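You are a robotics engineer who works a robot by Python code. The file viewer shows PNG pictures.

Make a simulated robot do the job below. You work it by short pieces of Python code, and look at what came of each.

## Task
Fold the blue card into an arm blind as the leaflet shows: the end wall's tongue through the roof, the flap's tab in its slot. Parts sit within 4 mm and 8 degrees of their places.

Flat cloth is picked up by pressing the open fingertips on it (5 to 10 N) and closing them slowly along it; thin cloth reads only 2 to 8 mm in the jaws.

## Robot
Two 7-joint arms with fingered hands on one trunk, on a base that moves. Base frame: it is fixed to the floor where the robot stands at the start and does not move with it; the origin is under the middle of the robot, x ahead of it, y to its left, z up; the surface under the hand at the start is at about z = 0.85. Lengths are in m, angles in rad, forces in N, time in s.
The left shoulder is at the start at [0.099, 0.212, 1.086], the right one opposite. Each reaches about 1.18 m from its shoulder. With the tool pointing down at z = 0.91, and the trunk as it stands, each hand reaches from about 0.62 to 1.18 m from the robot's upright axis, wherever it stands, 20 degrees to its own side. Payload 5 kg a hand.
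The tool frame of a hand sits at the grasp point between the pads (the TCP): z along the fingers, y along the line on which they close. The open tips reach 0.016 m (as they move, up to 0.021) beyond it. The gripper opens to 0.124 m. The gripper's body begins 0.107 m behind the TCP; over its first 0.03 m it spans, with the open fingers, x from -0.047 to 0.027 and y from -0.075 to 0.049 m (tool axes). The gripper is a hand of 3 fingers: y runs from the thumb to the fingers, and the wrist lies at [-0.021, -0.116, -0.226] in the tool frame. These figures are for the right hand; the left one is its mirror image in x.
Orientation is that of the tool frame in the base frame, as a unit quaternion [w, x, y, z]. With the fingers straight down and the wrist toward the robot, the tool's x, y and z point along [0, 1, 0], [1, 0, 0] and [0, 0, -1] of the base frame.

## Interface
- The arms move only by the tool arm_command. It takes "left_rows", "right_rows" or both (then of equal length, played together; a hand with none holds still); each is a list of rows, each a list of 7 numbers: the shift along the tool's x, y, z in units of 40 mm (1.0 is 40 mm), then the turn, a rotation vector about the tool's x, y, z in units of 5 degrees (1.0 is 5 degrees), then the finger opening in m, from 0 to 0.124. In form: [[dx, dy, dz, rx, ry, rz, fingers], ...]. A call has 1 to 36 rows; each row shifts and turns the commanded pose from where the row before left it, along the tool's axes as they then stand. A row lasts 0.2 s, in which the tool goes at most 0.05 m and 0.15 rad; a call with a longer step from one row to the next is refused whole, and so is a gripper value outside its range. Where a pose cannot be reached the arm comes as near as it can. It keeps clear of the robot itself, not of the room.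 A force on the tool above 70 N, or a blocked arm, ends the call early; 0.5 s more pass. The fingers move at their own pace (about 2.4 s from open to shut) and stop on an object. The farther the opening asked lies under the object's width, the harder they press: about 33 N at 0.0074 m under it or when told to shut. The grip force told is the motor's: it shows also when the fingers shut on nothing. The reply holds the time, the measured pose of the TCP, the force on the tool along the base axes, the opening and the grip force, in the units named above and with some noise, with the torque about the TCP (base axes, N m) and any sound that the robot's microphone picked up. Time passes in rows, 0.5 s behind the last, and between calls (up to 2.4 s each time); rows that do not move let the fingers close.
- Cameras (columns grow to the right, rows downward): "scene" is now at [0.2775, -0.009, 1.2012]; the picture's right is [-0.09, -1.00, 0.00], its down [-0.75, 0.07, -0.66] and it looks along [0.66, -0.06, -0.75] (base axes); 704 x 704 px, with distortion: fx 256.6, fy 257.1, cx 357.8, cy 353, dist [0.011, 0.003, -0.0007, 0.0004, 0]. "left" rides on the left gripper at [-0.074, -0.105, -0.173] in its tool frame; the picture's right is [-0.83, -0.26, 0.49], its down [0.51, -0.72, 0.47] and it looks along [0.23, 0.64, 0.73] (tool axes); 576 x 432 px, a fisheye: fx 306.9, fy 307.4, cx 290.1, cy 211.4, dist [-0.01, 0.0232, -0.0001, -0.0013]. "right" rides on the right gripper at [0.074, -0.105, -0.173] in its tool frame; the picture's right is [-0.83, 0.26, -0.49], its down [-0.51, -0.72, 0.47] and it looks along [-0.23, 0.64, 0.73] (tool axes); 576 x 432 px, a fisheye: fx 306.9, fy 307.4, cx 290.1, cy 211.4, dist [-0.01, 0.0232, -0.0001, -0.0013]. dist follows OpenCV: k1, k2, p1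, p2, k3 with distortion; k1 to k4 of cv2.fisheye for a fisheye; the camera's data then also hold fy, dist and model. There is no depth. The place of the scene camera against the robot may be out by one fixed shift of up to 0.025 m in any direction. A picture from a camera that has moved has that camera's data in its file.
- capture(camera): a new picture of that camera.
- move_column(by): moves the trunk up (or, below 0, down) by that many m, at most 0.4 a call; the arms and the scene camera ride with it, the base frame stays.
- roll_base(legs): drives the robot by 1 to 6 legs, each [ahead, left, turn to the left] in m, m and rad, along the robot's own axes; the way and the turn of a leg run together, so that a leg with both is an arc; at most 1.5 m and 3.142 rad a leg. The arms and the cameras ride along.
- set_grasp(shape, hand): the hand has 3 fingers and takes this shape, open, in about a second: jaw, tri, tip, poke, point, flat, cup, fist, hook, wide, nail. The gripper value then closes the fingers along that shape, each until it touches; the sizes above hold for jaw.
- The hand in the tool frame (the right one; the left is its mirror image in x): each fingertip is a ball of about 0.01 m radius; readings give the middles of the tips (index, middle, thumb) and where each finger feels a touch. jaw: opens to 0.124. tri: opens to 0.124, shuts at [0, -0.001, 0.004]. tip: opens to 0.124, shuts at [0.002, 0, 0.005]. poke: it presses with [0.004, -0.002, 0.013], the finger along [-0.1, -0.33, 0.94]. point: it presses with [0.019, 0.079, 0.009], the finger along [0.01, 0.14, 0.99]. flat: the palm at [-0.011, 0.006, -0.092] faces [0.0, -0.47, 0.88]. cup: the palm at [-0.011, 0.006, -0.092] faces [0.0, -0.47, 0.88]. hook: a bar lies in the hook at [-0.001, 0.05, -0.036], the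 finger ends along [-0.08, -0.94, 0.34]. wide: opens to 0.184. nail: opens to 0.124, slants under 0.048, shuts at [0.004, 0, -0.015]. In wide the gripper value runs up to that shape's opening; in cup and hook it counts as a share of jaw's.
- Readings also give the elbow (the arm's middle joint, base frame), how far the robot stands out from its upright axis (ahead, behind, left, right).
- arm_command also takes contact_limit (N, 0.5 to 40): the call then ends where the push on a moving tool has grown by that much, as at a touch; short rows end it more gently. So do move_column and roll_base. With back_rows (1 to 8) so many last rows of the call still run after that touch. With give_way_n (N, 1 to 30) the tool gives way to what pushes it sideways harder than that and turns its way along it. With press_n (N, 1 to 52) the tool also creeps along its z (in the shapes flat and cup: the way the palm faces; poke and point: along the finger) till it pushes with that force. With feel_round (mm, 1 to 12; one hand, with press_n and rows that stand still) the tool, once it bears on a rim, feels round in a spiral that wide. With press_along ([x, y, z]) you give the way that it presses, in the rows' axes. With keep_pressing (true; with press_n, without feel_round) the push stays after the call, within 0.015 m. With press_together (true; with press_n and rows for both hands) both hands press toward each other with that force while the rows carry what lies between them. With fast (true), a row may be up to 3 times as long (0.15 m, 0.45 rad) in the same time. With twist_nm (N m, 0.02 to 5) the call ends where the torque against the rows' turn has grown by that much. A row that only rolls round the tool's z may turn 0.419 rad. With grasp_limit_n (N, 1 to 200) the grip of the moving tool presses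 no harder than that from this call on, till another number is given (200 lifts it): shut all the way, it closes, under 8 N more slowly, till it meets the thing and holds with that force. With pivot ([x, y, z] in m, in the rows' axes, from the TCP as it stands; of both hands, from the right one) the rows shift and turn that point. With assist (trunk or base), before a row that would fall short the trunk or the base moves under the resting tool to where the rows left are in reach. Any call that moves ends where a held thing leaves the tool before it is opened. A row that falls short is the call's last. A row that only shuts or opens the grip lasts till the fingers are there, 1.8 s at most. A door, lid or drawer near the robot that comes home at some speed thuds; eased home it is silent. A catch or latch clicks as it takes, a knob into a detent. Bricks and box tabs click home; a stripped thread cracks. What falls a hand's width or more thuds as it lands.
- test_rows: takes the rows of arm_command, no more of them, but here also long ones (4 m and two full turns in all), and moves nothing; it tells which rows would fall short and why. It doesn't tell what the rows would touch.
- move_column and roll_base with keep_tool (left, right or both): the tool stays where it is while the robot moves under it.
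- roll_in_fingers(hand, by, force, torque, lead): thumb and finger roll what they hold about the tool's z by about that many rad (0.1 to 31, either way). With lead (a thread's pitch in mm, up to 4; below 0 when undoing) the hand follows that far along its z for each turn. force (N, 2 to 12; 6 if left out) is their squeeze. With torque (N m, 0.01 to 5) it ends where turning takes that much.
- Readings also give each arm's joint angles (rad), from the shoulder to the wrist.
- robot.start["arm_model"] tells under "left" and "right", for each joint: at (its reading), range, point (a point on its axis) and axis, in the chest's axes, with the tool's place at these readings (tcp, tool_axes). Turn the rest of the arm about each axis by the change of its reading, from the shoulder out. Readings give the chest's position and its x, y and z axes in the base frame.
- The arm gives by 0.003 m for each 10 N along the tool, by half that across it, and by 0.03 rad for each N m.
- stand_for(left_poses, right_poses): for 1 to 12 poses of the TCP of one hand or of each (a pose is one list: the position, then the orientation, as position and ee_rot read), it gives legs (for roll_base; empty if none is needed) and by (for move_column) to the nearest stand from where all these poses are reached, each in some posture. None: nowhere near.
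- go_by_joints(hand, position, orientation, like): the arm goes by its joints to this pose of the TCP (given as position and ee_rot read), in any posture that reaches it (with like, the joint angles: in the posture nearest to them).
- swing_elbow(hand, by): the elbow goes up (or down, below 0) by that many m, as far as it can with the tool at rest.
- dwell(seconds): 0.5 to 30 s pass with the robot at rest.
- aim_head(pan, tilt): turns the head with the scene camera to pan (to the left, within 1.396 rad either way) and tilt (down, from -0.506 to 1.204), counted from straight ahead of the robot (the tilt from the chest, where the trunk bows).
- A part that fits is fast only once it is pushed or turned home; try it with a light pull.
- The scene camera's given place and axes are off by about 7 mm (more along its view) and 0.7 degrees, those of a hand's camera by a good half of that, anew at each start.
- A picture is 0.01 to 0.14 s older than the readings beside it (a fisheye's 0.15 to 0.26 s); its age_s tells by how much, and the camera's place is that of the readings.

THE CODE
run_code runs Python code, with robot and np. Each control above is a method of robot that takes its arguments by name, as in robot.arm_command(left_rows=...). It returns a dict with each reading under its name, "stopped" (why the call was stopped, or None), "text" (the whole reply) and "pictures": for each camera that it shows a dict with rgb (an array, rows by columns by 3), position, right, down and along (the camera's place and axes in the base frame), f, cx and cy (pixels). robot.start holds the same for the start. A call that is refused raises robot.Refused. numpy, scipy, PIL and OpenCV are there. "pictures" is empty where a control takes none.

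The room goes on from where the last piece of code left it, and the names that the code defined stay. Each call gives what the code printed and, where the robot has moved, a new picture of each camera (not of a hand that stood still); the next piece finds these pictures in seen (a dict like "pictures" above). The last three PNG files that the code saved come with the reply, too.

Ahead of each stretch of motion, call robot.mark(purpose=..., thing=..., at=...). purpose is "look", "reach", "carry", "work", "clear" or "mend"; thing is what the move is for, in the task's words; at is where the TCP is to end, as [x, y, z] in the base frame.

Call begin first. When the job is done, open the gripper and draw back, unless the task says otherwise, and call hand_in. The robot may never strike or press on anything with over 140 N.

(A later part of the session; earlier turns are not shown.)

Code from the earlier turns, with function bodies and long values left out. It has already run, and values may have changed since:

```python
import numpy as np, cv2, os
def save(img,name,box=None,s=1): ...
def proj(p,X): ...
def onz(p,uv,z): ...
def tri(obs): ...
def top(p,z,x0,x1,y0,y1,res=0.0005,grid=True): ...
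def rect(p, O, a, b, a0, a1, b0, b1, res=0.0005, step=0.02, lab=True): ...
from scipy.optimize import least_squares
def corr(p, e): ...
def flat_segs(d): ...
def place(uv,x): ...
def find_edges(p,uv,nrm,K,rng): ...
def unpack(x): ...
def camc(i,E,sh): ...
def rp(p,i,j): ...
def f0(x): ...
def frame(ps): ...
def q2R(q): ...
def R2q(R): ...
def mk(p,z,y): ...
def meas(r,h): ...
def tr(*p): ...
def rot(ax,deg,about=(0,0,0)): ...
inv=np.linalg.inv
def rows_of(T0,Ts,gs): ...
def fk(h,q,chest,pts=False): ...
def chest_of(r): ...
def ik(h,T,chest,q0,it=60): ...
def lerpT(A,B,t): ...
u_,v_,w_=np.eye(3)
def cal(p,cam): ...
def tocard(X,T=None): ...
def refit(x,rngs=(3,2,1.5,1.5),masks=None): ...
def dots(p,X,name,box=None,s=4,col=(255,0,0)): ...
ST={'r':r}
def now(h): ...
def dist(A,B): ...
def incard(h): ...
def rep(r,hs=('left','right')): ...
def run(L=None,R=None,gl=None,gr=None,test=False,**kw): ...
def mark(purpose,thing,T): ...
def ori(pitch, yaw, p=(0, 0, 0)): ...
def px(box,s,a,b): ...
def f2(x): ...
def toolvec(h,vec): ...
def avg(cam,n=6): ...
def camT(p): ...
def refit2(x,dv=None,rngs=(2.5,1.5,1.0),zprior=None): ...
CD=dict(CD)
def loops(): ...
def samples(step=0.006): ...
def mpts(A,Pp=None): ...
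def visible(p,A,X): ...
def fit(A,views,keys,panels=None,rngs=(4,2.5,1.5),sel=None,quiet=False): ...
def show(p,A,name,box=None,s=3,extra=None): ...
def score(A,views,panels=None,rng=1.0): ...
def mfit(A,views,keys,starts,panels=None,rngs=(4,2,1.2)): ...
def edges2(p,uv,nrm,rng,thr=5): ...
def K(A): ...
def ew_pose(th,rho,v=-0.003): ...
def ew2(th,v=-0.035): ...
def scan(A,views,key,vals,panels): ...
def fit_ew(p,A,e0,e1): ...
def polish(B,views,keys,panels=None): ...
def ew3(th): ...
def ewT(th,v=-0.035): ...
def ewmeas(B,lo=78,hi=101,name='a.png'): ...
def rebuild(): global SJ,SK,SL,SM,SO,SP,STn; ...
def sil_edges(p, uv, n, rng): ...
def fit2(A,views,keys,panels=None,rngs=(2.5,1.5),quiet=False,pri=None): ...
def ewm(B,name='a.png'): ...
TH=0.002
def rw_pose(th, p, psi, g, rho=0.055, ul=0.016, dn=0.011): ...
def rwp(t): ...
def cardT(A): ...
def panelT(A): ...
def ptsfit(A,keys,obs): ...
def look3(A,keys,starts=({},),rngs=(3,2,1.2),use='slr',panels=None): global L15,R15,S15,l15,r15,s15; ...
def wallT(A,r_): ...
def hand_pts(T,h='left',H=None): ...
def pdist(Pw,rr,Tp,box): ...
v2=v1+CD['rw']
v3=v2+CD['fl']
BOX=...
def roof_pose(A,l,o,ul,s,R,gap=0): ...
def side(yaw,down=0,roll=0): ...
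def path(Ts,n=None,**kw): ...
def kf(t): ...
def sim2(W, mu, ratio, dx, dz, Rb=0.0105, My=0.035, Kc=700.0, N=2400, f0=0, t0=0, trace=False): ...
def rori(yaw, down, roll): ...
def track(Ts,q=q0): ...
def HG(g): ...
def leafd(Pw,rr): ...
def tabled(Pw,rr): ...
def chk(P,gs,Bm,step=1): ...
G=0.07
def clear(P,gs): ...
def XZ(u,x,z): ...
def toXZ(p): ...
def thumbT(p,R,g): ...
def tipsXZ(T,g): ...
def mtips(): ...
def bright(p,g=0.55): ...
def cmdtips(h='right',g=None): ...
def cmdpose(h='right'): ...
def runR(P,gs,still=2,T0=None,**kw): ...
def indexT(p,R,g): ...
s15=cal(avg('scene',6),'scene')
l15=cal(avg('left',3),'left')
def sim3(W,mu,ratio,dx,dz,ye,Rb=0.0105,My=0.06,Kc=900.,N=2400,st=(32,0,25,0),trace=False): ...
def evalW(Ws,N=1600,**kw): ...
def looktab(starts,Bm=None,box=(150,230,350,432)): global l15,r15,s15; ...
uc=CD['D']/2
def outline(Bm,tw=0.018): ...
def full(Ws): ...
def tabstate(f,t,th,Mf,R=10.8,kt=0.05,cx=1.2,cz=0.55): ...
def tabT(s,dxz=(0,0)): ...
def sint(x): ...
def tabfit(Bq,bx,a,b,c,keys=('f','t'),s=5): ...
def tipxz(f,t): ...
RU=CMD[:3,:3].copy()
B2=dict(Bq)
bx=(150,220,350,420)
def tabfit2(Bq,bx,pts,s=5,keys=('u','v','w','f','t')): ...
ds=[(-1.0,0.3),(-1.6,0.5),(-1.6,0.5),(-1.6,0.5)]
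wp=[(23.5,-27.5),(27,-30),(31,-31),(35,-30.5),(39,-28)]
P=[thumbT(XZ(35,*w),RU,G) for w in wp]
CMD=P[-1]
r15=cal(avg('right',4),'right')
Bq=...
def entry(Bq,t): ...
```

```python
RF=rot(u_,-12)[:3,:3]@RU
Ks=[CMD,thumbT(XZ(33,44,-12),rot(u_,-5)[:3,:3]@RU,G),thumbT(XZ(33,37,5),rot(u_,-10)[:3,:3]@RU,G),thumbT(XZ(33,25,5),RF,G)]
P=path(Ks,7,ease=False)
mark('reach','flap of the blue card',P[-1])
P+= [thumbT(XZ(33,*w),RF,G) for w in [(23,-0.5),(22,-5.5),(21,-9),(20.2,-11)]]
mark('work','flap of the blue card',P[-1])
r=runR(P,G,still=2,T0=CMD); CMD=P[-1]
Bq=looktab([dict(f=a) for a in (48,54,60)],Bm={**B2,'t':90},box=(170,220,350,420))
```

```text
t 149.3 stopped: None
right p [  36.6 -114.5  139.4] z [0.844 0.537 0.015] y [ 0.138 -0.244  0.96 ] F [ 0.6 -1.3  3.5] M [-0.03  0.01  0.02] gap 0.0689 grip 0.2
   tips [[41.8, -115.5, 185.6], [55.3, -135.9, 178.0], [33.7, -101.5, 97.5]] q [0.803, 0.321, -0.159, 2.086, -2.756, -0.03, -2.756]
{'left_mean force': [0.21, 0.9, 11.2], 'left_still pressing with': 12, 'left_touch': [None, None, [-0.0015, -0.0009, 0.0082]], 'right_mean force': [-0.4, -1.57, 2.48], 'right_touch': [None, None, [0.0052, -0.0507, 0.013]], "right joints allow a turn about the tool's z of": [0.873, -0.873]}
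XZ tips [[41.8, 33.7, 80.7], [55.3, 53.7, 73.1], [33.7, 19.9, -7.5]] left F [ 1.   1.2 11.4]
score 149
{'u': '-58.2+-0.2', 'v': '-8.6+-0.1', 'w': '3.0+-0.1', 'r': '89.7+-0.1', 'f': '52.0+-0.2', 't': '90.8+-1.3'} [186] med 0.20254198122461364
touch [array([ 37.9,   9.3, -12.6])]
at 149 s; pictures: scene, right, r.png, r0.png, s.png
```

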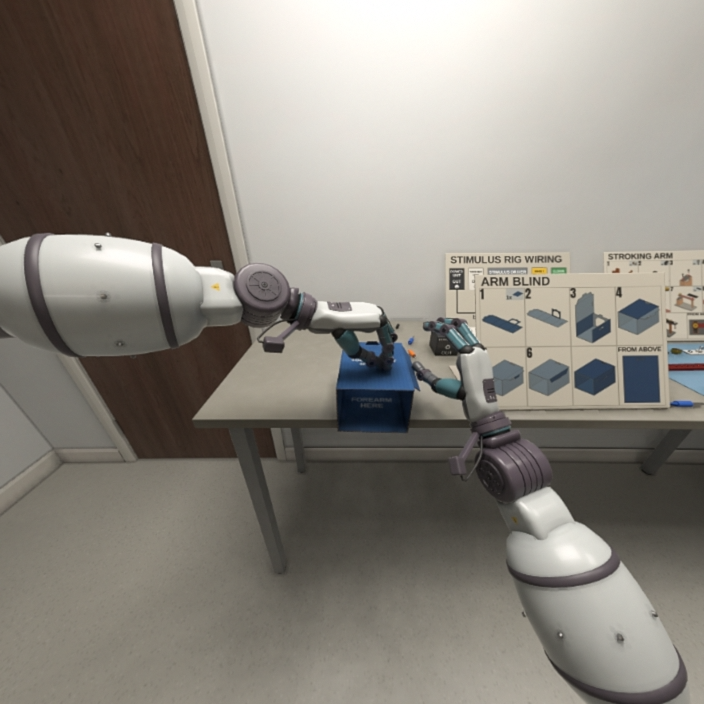

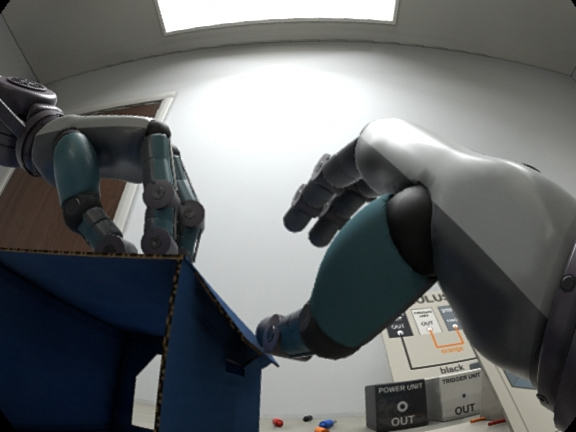

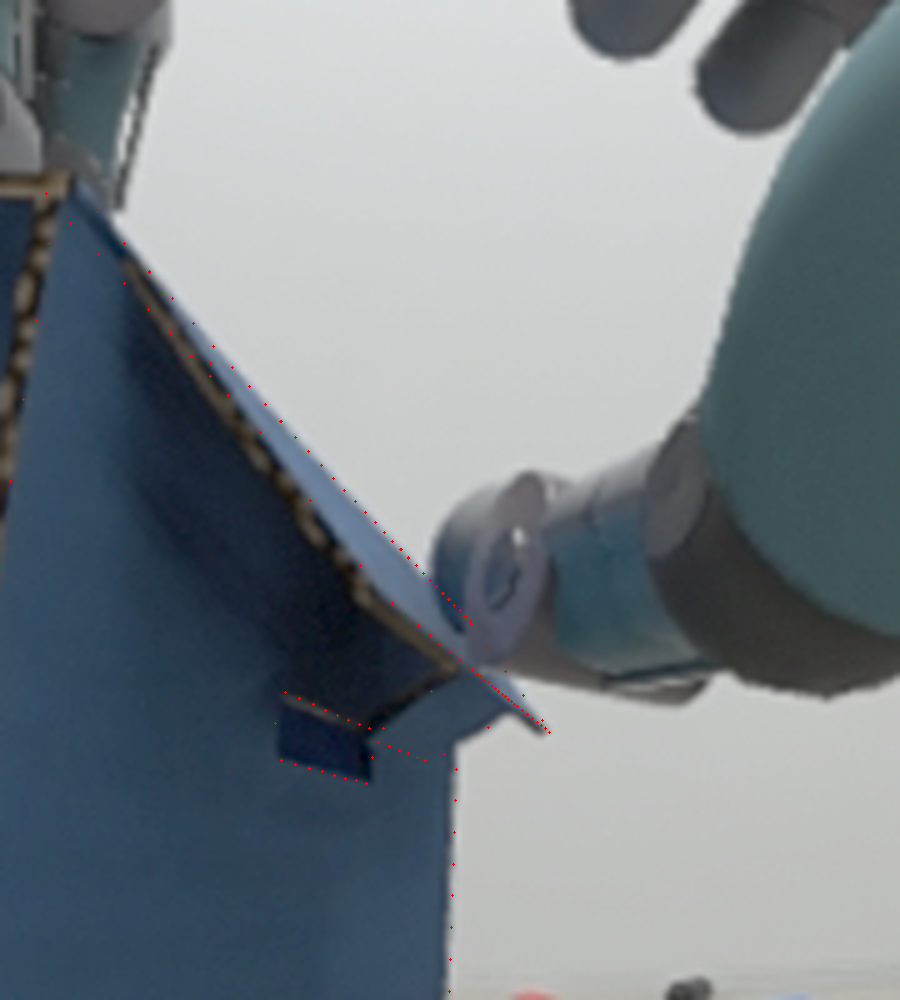

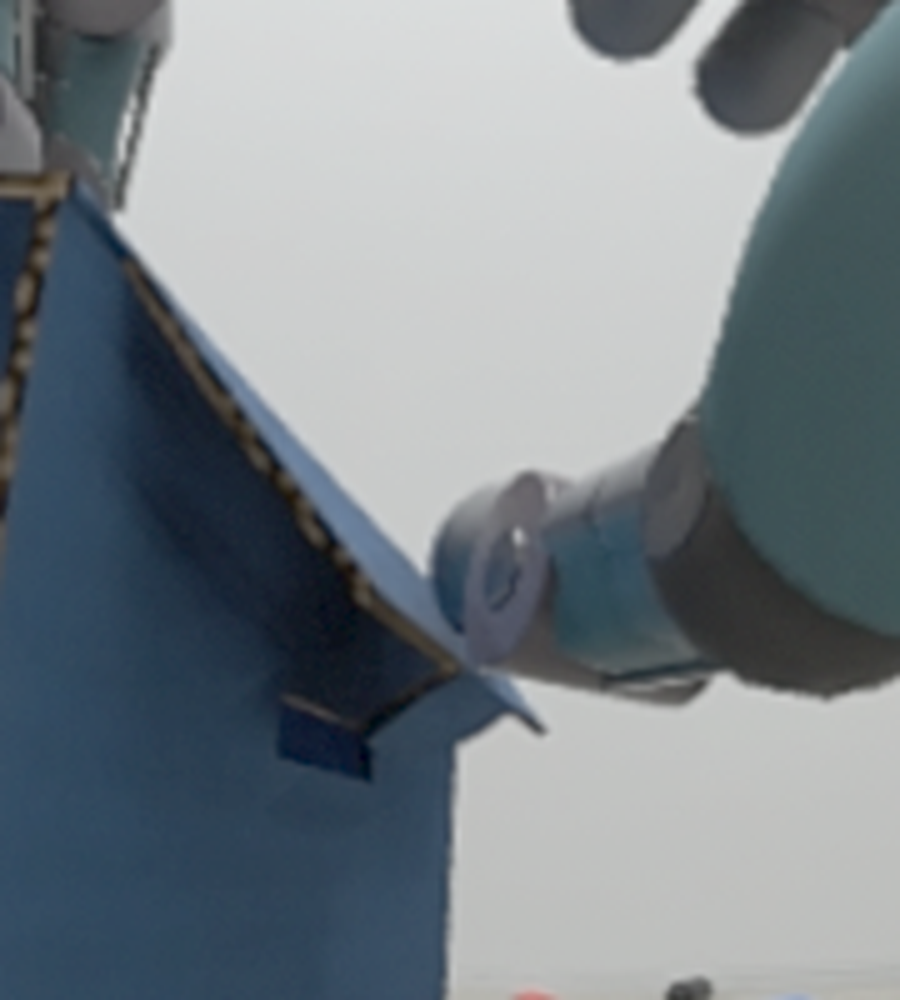

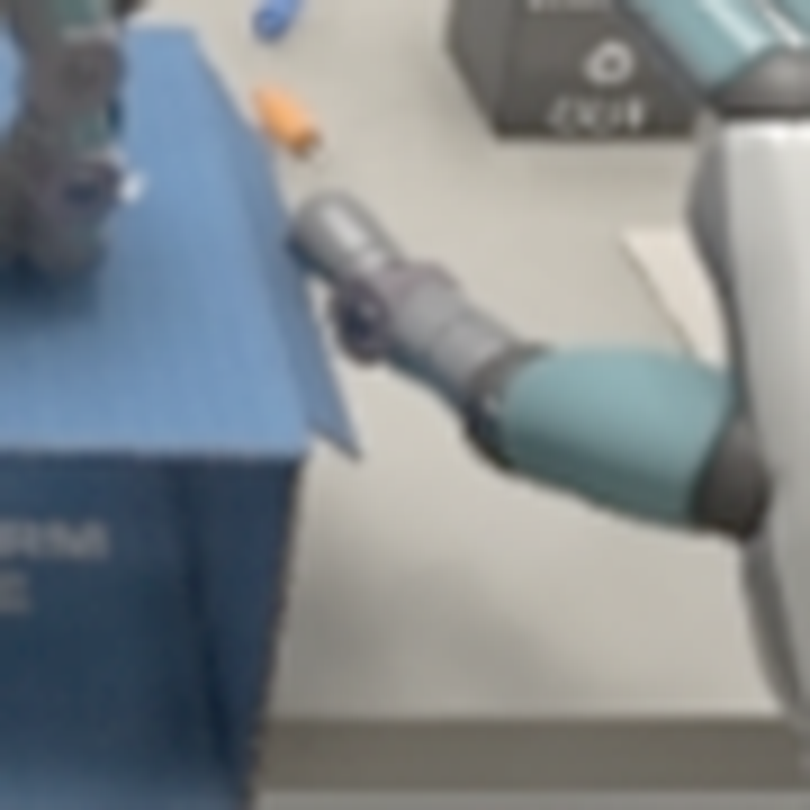

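```python
wp=[(19,-14),(17.5,-17),(15.5,-19),(13.5,-20),(11.5,-20.5),(10,-20.5),(8.5,-20.5)]
P=[thumbT(XZ(33,*w),RF,G) for w in wp]
mark('work','flap of the blue card, tab into its slot',P[-1])
r=runR(P,G,still=2,T0=CMD,contact_limit=7); CMD=P[-1]
print([l for l in r['text'].split('\n') if any(k in l.lower() for k in ('sound','click','heard'))])
Bq=looktab([dict(f=a) for a in (66,76,86)],Bm={**B2,'t':90},box=(120,200,350,420))
```

```text
t 151.7 stopped: None
right p [  35.7 -103.3  128. ] z [0.846 0.534 0.01 ] y [ 0.137 -0.234  0.963] F [ 0.4 -6.6 -0.2] M [-0.29 -0.01 -0.03] gap 0.0715 grip 0.2
   tips [[41.0, -103.9, 174.3], [54.4, -124.4, 166.8], [33.3, -91.0, 82.2]] q [0.796, 0.307, -0.175, 2.077, -2.772, -0.04, -2.772]
{'left_mean force': [0.95, 4.57, 11.66], 'left_still pressing with': 12, 'left_touch': [None, None, [-0.0009, -0.0007, 0.0087]], 'right_mean force': [-2.03, -5.46, 0.18], 'right_touch': [None, None, [0.0034, -0.0521, 0.0164]], "right joints allow a turn about the tool's z of": [0.698, -0.698], 'heard': 'click'}
XZ tips [[41.0, 22.1, 69.3], [54.4, 42.2, 61.9], [33.3, 9.4, -22.7]] left F [-0.5  4.1 11.8]
['heard: click']
score 116
{'u': '-58.4+-0.1', 'v': '-8.9+-0.1', 'w': '0.9+-0.1', 'r': '88.0+-0.1', 'f': '86.4+-0.4', 't': '90.9+-3.3'} [146] med 0.19437638218720515
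touch [array([ 40.7,  -2.1, -26. ])]
at 152 s; pictures: scene, right, r.png, r0.png, s.png
```

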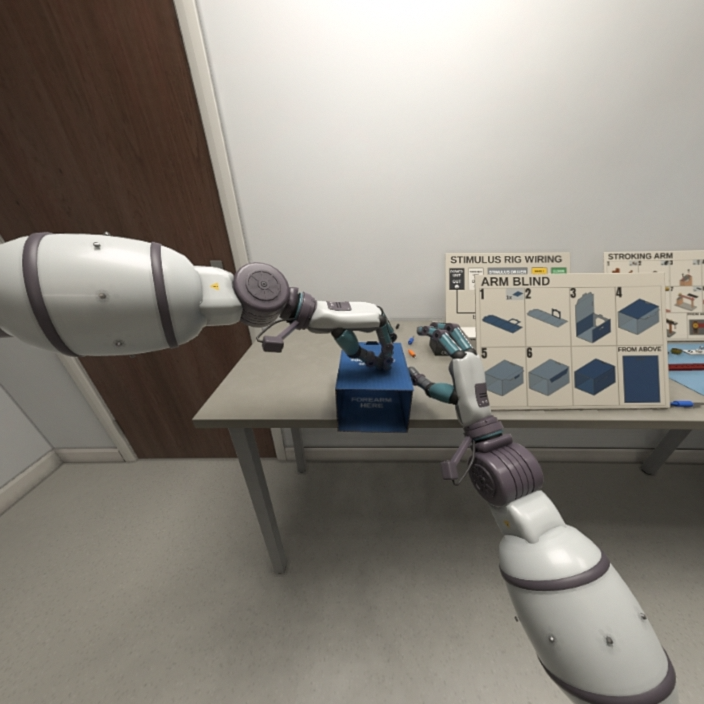

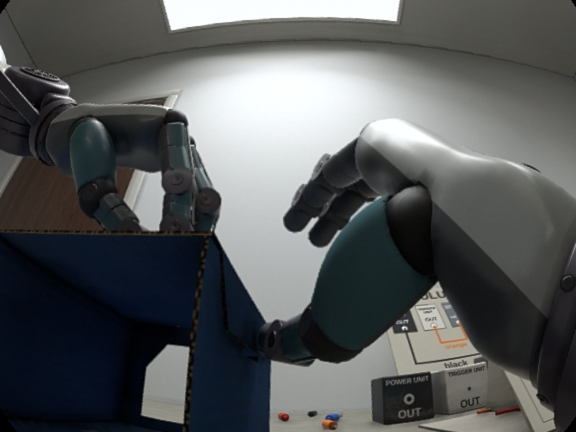

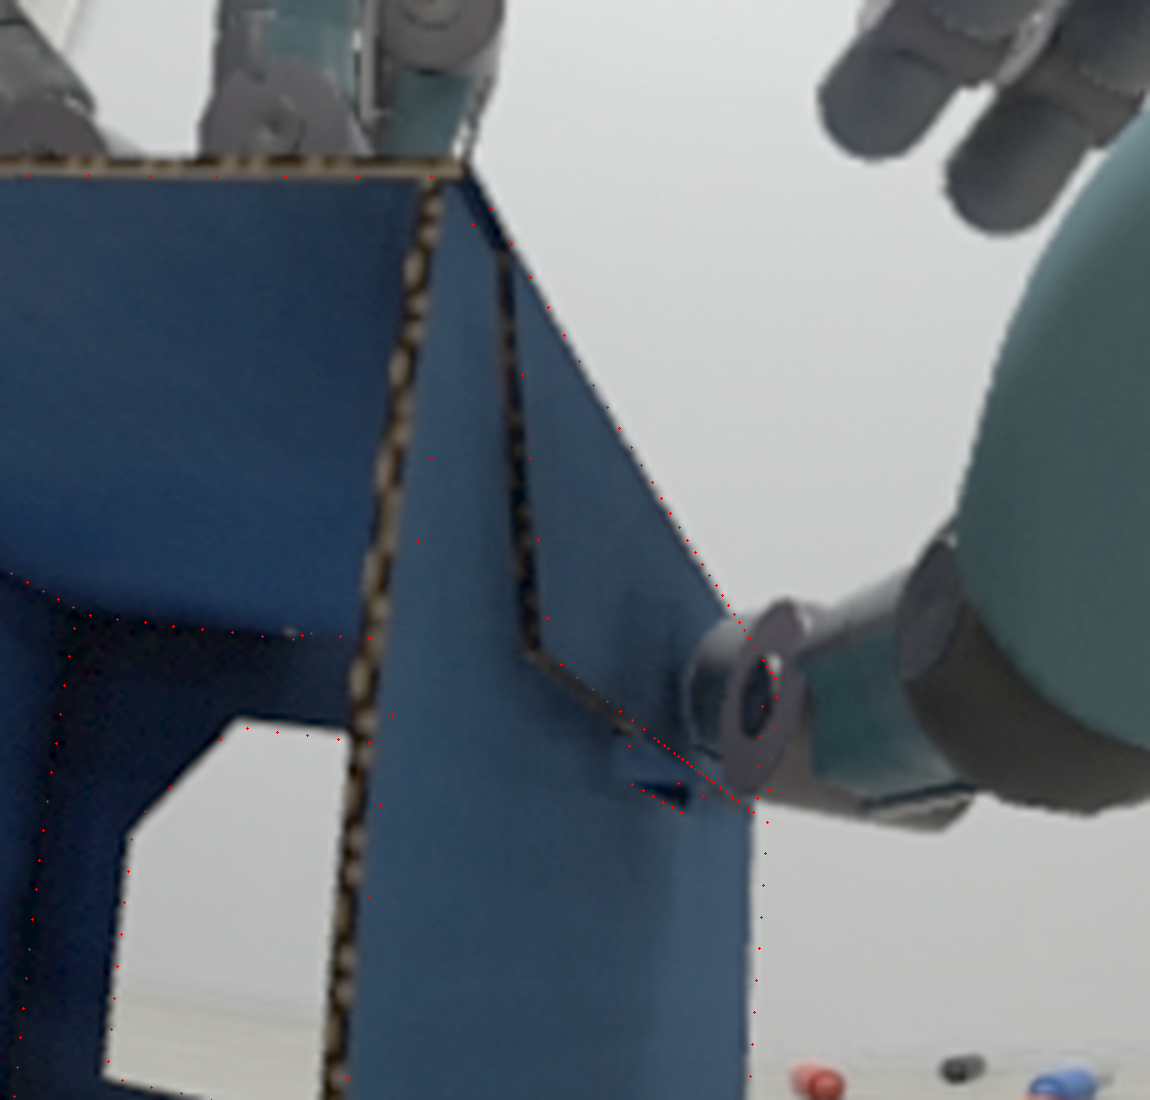

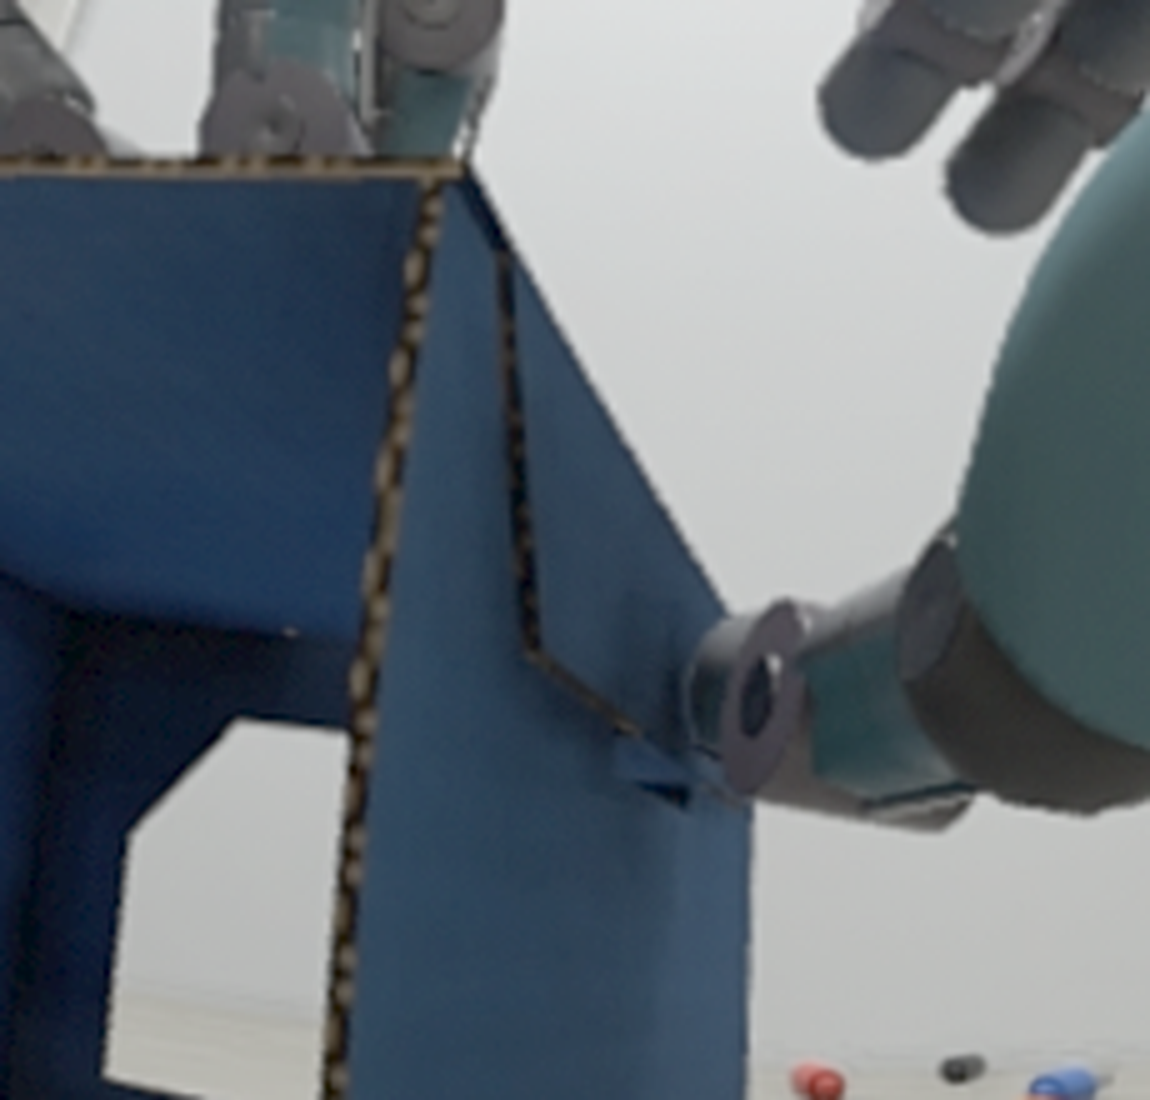

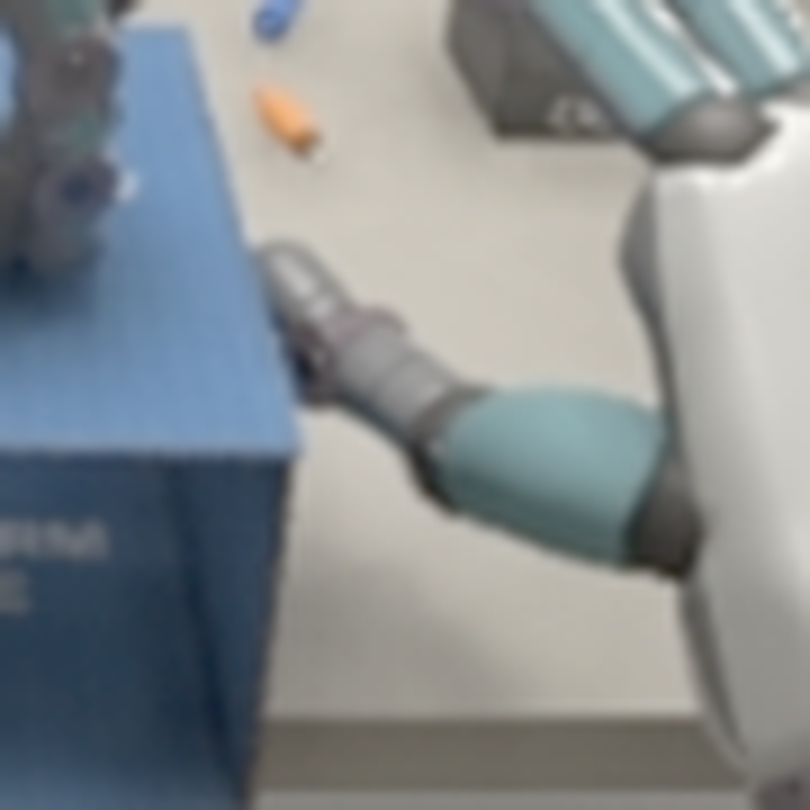

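```python
wp=[(7.5,-20.3),(6.7,-20),(6.7,-20),(6.7,-20)]
P=[thumbT(XZ(33,*w),RF,G) for w in wp]
mark('work','flap of the blue card, tab into its slot',P[-1])
r=runR(P,G,still=0,T0=CMD); CMD=P[-1]
wp=[(32,10,-20),(29,17,-20),(23,27,-21),(15,37,-22),(10,42,-23)]
P=[thumbT(XZ(*w),RF,G) for w in wp]
mark('clear','flap of the blue card',P[-1])
r=runR(P,G,still=3,T0=CMD); CMD=P[-1]
Bq=look3({**B2,'t':90,'f':86,'r':89.5,'v':-7,'u':-61},['u','v','w','yaw','l','o','r','f'],starts=[dict(f=a,v=b) for a in (78,84,89) for b in (-8,-5)],use='sl')
Br=mfit(Bq,[r15],['u','v','w','yaw','r','f'],[dict(f=a) for a in (78,84,89)])
bx=(60,200,330,432)
show({**r15,'rgb':bright(r15)},Br,'r.png',box=bx,s=4); save(bright(r15),'r0.png',box=bx,s=4); save(bright(s15),'s.png',box=(320,320,460,440),s=7)
```

```text
t 152.8 stopped: None
right p [  37.5 -103.2  129. ] z [0.845 0.534 0.008] y [ 0.138 -0.232  0.963] F [ 0.5 -7.5 -1.2] M [-0.34 -0.06 -0.03] gap 0.0707 grip 0.0
   tips [[42.8, -103.7, 175.2], [56.2, -124.2, 167.9], [34.3, -91.1, 84.3]] q [0.798, 0.305, -0.178, 2.077, -2.773, -0.038, -2.775]
{'left_mean force': [1.61, 3.92, 12.3], 'left_still pressing with': 12, 'left_touch': [None, None, [0.0003, -0.0014, 0.0091]], 'right_mean force': [-1.93, -6.68, -1.19], 'right_touch': [None, None, [0.0034, -0.0521, 0.0155]], "right joints allow a turn about the tool's z of": [0.698, -0.698]}
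XZ tips [[42.8, 21.8, 70.3], [56.2, 42.0, 63.0], [34.3, 9.6, -20.7]] left F [ 0.2  3.9 10.8]
t 154.5 stopped: None
right p [  12.9 -134.8  125.8] z [0.844 0.536 0.016] y [ 0.136 -0.244  0.96 ] F [-1.   0.2 -0.2] M [-0.03  0.01  0.  ] gap 0.0703 grip 0.0
   tips [[18.1, -135.8, 172.0], [31.6, -156.2, 164.4], [10.1, -121.1, 81.4]] q [0.738, 0.365, -0.131, 2.121, -2.74, -0.063, -2.738]
{'left_mean force': [0.42, 0.51, 11.23], 'left_still pressing with': 12, 'left_touch': [None, None, [-0.0014, -0.0004, 0.008]], 'right_mean force': [-0.06, 0.14, 0.09], "right joints allow a turn about the tool's z of": [0.873, -0.873]}
XZ tips [[18.1, 54.8, 67.1], [31.6, 74.8, 59.5], [10.1, 40.3, -23.5]] left F [-0.7  0.7 11.9]
score 376
{'u': '-62.7+-0.1', 'v': '-5.9+-0.2', 'w': '0.8+-0.1', 'yaw': '-0.5+-0.0', 'l': '90.7+-0.1', 'o': '89.0+-0.2', 'r': '87.7+-0.2', 'f': '69.2+-1.4'} [281, 196] med 0.20203968964748564
score 141
{'u': '-58.8+-0.4', 'v': '-5.7+-0.1', 'w': '1.9+-0.1', 'yaw': '-0.7+-0.1', 'r': '87.1+-0.1', 'f': '131.5+-1.1'} [218] med 0.17727440111909476
at 155 s; pictures: scene, right, r.png, r0.png, s.png
```

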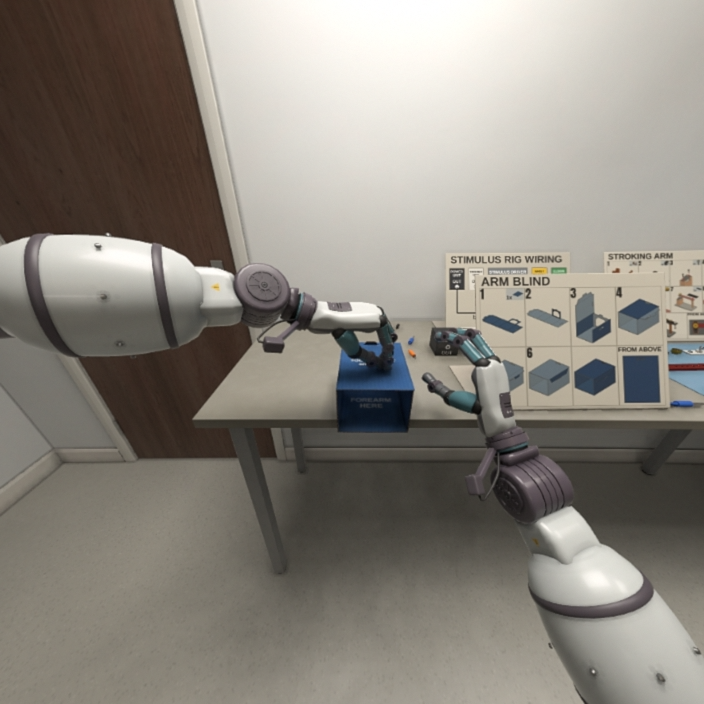

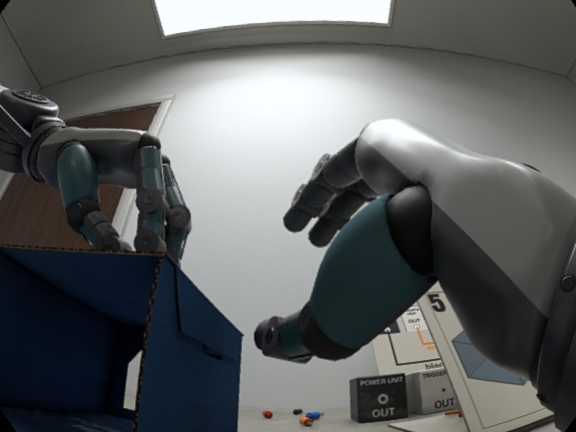

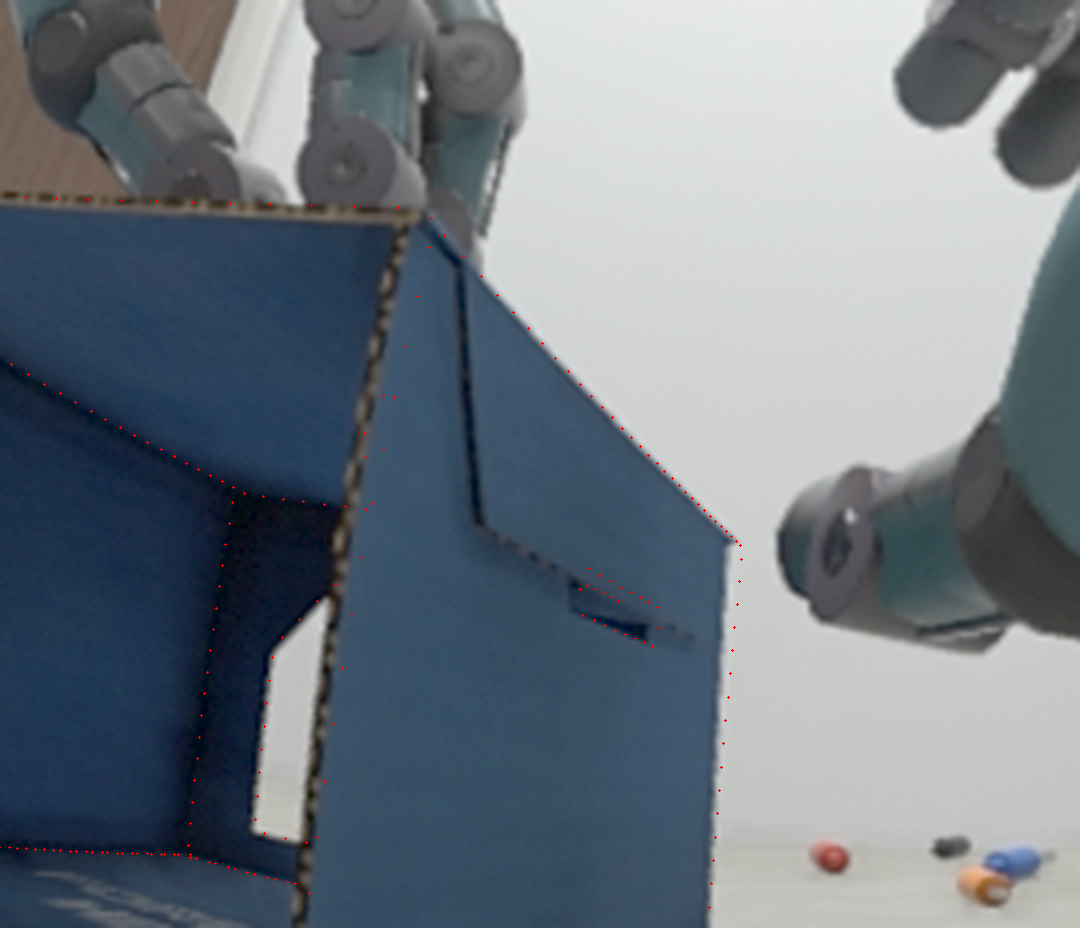

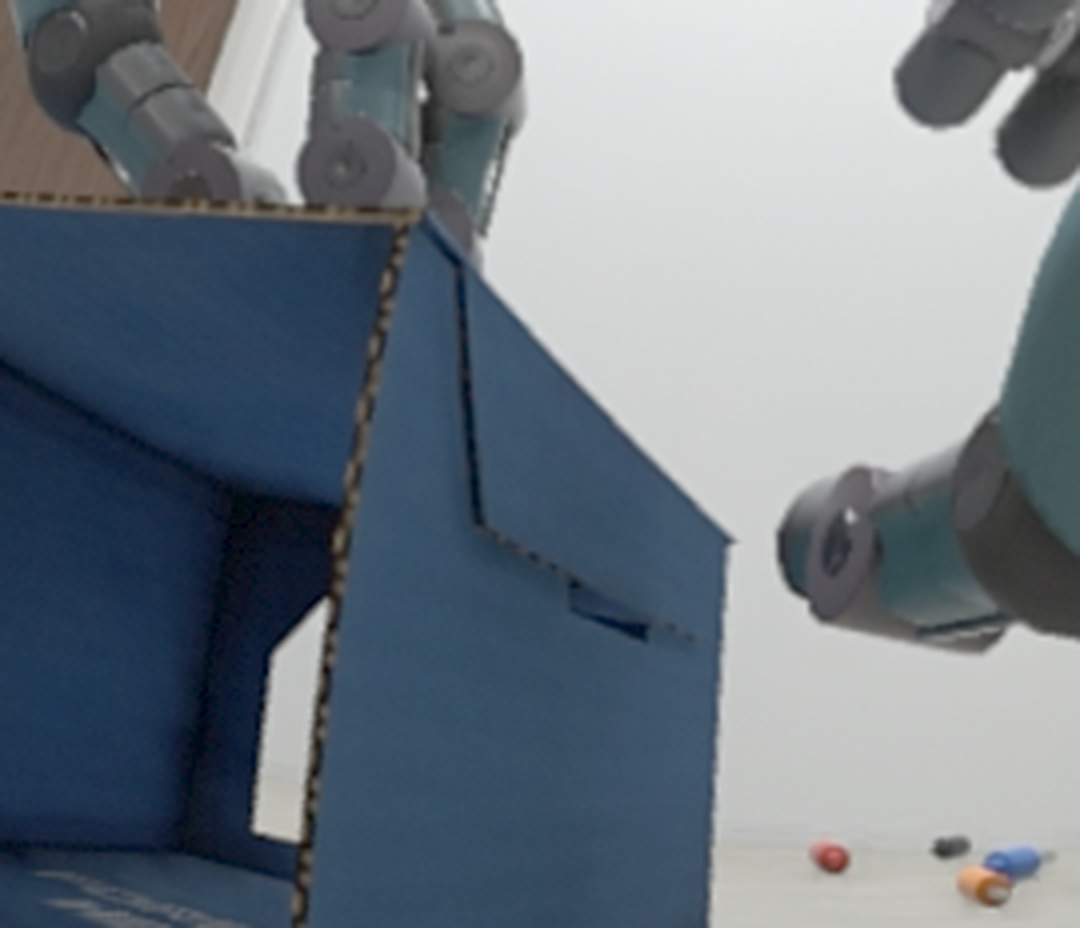

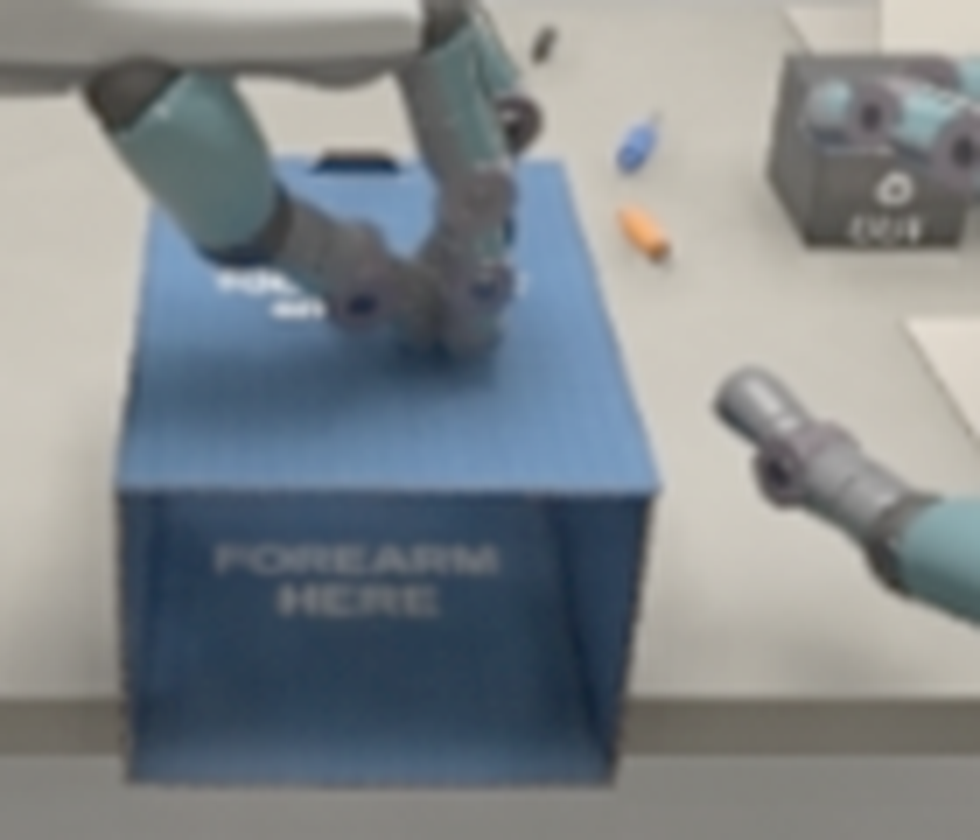

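```python
TL=incard('left')
P=path([TL,tr(0.06,0.003,0)@TL],9)
run(L=P,gl=0.0,test=True)
mark('carry','arm blind, back onto the table',P[-1])
r=run(L=P+[P[-1]],gl=0.0,press_n=7,press_along=toolvec('left',-w_))
Bq=look3({**Bq,'f':89,'r':89,'u':-4,'v':-3},['u','v','yaw','l','o','r'],starts=[dict(u=a,yaw=b) for a in (-30,-20,-10,-3) for b in (-4,0,4)],use='sl')
show({**s15,'rgb':bright(s15)},Bq,'s.png',box=(310,300,460,440),s=6)
```

```text
['every row is in reach']
t 156.7 stopped: None
left p [ 63.8 -19.9 120. ] z [ 0.179 -0.439 -0.88 ] y [ 0.161 -0.87   0.466] F [-3.7 -0.3  7.1] M [-0.04  0.04 -0.01] gap 0.0 grip 8.2
   tips [[56.8, -31.2, 117.8], [79.8, -24.0, 119.3], [64.6, -19.1, 118.7]] q [2.381, 0.731, -1.761, 1.688, -0.695, 0.499, 2.203]
{"left joints allow a turn about the tool's z of": [5.76, -0.698]}
score 299
{'u': '-4.9+-0.1', 'v': '-1.3+-0.2', 'yaw': '-0.1+-0.1', 'l': '92.2+-0.1', 'o': '87.9+-0.1', 'r': '86.2+-0.2'} [263, 131] med 0.21427478717657222
at 157 s; pictures: scene, left, s.png
```

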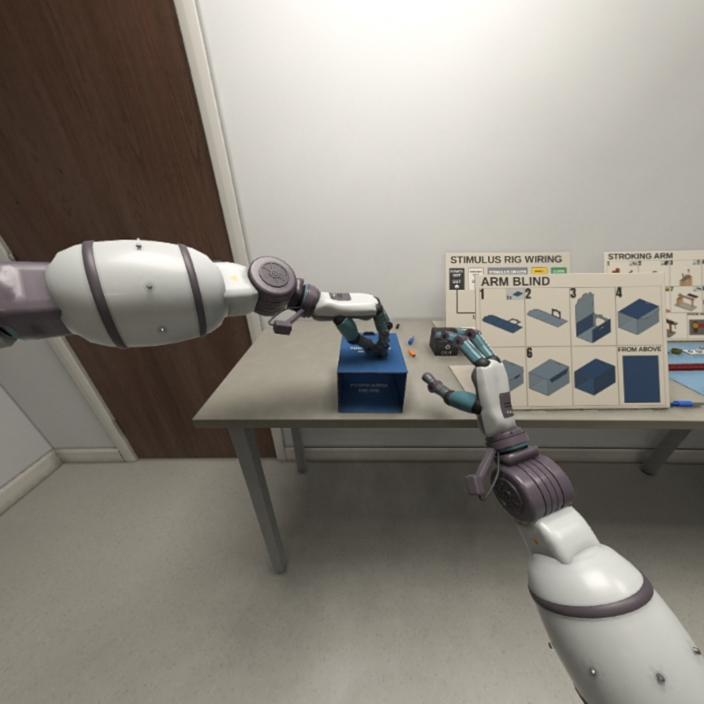

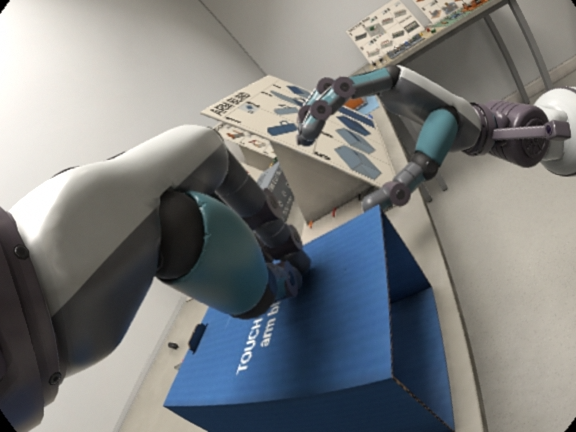

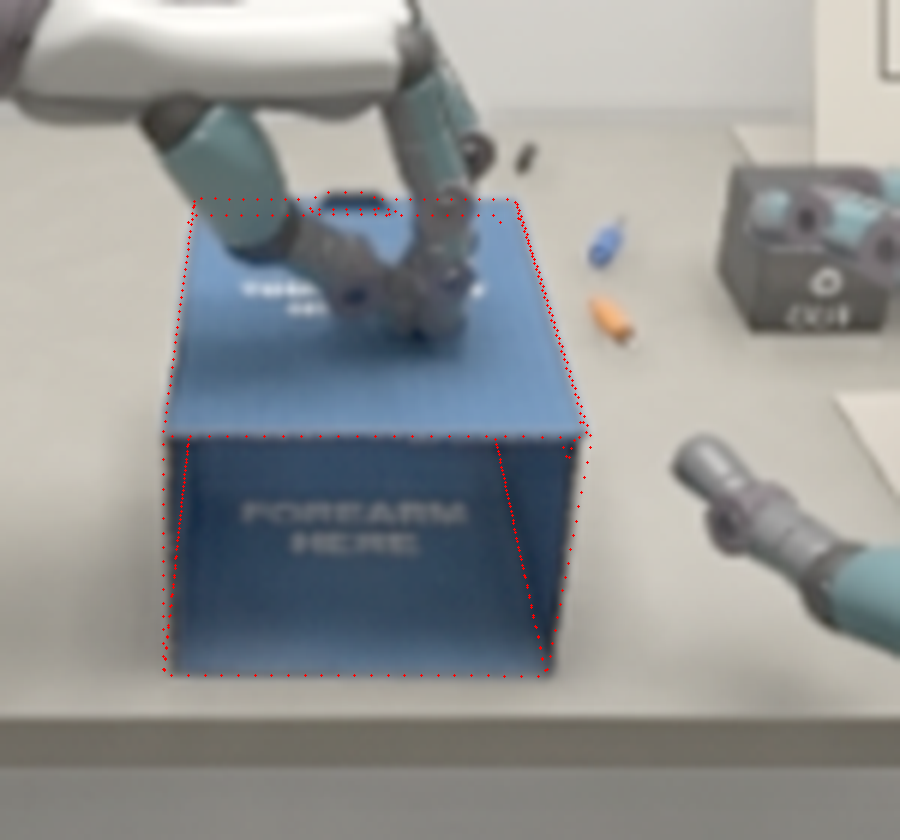

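```python
TL=incard('left'); TR=cmdpose(); ch=chest_of(ST['r']); Bf={**Bq,'l':90.5,'o':89.6,'r':89.5,'f':89,'t':90,'v':-3,'w':1.5}
PL=path([TL,tr(-0.004,0.004,0.035)@TL,tr(-0.06,0.08,0.11)@TL],10); gl=np.interp(np.arange(10),[0,2,9],[0,0,0.075]).tolist()
for end in [(-0.115,-0.06,0.125),(-0.10,-0.06,0.12),(-0.10,-0.075,0.12)]:
    Te=TR.copy(); Te[:3,3]=end
    PR=path([TR,tr(-0.07,0.008,0)@TR,Te],10); print(end); run(L=PL,R=PR,gl=gl,gr=0.085,test=True)
Te=TR.copy(); Te[:3,3]=(-0.10,-0.06,0.12); PR=path([TR,tr(-0.07,0.008,0)@TR,Te],10); chk(PR,0.085,Bf,2)
print([round(1000*pdist(*hand_pts(T,'left',HG(g)),K(Bf)@panelT(Bf)['o'],BOX['o']).min()) for T,g in zip(PL,gl)])
```

```text
(-0.115, -0.06, 0.125)
['every row is in reach', 'right fingertips at the last pose, as now bent (base frame): [[0.552, -0.021, 1.023], [0.558, -0.045, 1.016], [0.548, -0.005, 0.933]]']
(-0.1, -0.06, 0.12)
['every row is in reach', 'right fingertips at the last pose, as now bent (base frame): [[0.566, -0.026, 1.018], [0.572, -0.049, 1.011], [0.562, -0.01, 0.928]]']
(-0.1, -0.075, 0.12)
['every row is in reach', 'right fingertips at the last pose, as now bent (base frame): [[0.561, -0.04, 1.018], [0.567, -0.064, 1.011], [0.557, -0.024, 0.928]]']
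0 [   1. -135.  126.] {'b': 76, 'r': 34, 'o': 41, 'f': 33, 't': 71} hand 81 leaf 97 table 62 [ 0.7  0.4 -0.1  2.1 -2.7 -0.1 -2.8] 0.0 [-0.56 -0.37 -0.21]
2 [ -29. -132.  126.] {'b': 80, 'r': 38, 'o': 46, 'f': 45, 't': 97} hand 93 leaf 117 table 66 [ 0.7  0.4 -0.1  2.2 -2.7 -0.  -2.8] 0.0 [-0.59 -0.36 -0.21]
4 [ -60. -126.  126.] {'b': 91, 'r': 55, 'o': 61, 'f': 67, 't': 125} hand 110 leaf 142 table 76 [ 0.6  0.3 -0.1  2.3 -2.7 -0.  -2.8] 0.0 [-0.62 -0.36 -0.22]
6 [ -84. -102.  124.] {'b': 99, 'r': 70, 'o': 76, 'f': 85, 't': 145} hand 117 leaf 172 table 87 [ 0.5  0.3 -0.1  2.3 -2.7 -0.  -2.9] 0.0 [-0.64 -0.33 -0.22]
8 [-96. -73. 121.] {'b': 107, 'r': 85, 'o': 86, 'f': 98, 't': 158} hand 114 leaf 199 table 94 [ 0.5  0.2 -0.2  2.4 -2.8 -0.  -2.9] 0.0 [-0.65 -0.31 -0.23]
9 [-100.  -60.  120.] {'b': 109, 'r': 88, 'o': 87, 'f': 99, 't': 163} hand 114 leaf 209 table 96 [ 0.5  0.2 -0.2  2.4 -2.8 -0.  -2.9] 0.0 [-0.65 -0.29 -0.23]
[5, 18, 32, 44, 56, 67, 76, 82, 86, 91]
at 157 s; pictures: scene
```

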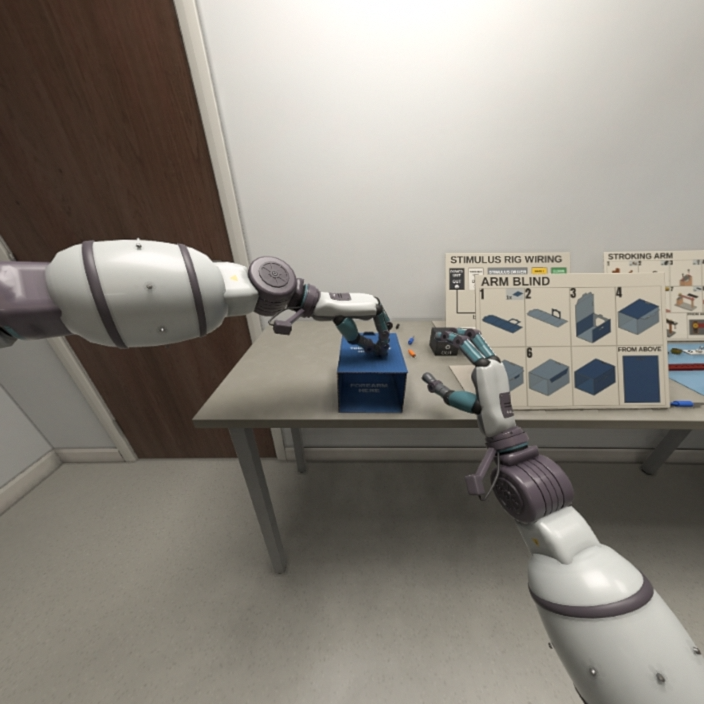

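```python
Te=TR.copy(); Te[:3,3]=(-0.105,-0.05,0.125); PR=path([TR,tr(-0.07,0.008,0)@TR,Te],10)
mark('clear','arm blind',PL[-1])
r=run(L=PL+[PL[-1]]*4,R=PR+[PR[-1]]*4,gl=gl+[0.08]*4,gr=0.085)
Bq=look3({**Bf},['u','v','w','yaw','l','o','r','e'],starts=[dict(u=a,v=b) for a in (-6,-2) for b in (-4,-1)])
save(bright(r15,0.45),'r0.png',box=(130,260,330,432),s=6); save(bright(l15),'l0.png',s=2); show({**s15,'rgb':bright(s15)},Bq,'s.png',box=(310,300,460,440),s=6)
```

```text
t 161.5 stopped: None
left p [  5.9  60.  229.2] z [ 0.176 -0.438 -0.881] y [ 0.16  -0.871  0.465] F [ 0.5 -0.   0.3] M [0. 0. 0.] gap 0.0785 grip 0.0
   tips [[5.2, 11.9, 247.3], [29.9, 18.1, 249.6], [-1.6, 102.4, 202.2]] q [2.557, 0.922, -1.745, 1.822, -0.674, 0.637, 2.302]
right p [-104.8  -50.6  124.8] z [0.845 0.534 0.014] y [ 0.138 -0.243  0.96 ] F [ 0.1 -0.2 -1.2] M [ 0.    0.   -0.01] gap 0.0843 grip 0.1
   tips [[-97.9, -53.6, 176.7], [-85.8, -73.4, 169.9], [-108.8, -35.1, 73.4]] q [0.518, 0.192, -0.204, 2.381, -2.859, 0.021, -2.864]
{'left_mean force': [-0.02, -0.04, 0.01], 'right_mean force': [-0.05, 0.0, 0.1], "left joints allow a turn about the tool's z of": [5.76, -0.349], "right joints allow a turn about the tool's z of": [0.175, -0.349]}
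score 587
{'u': '-6.1+-0.1', 'v': '-2.2+-0.1', 'w': '2.1+-0.1', 'yaw': '-0.2+-0.0', 'l': '91.7+-0.1', 'o': '88.5+-0.1', 'r': '86.9+-0.1', 'e': '79.6+-0.3'} [283, 294, 203] med 0.2029655730510016
at 162 s; pictures: scene, right, left, r0.png, l0.png, s.png
```

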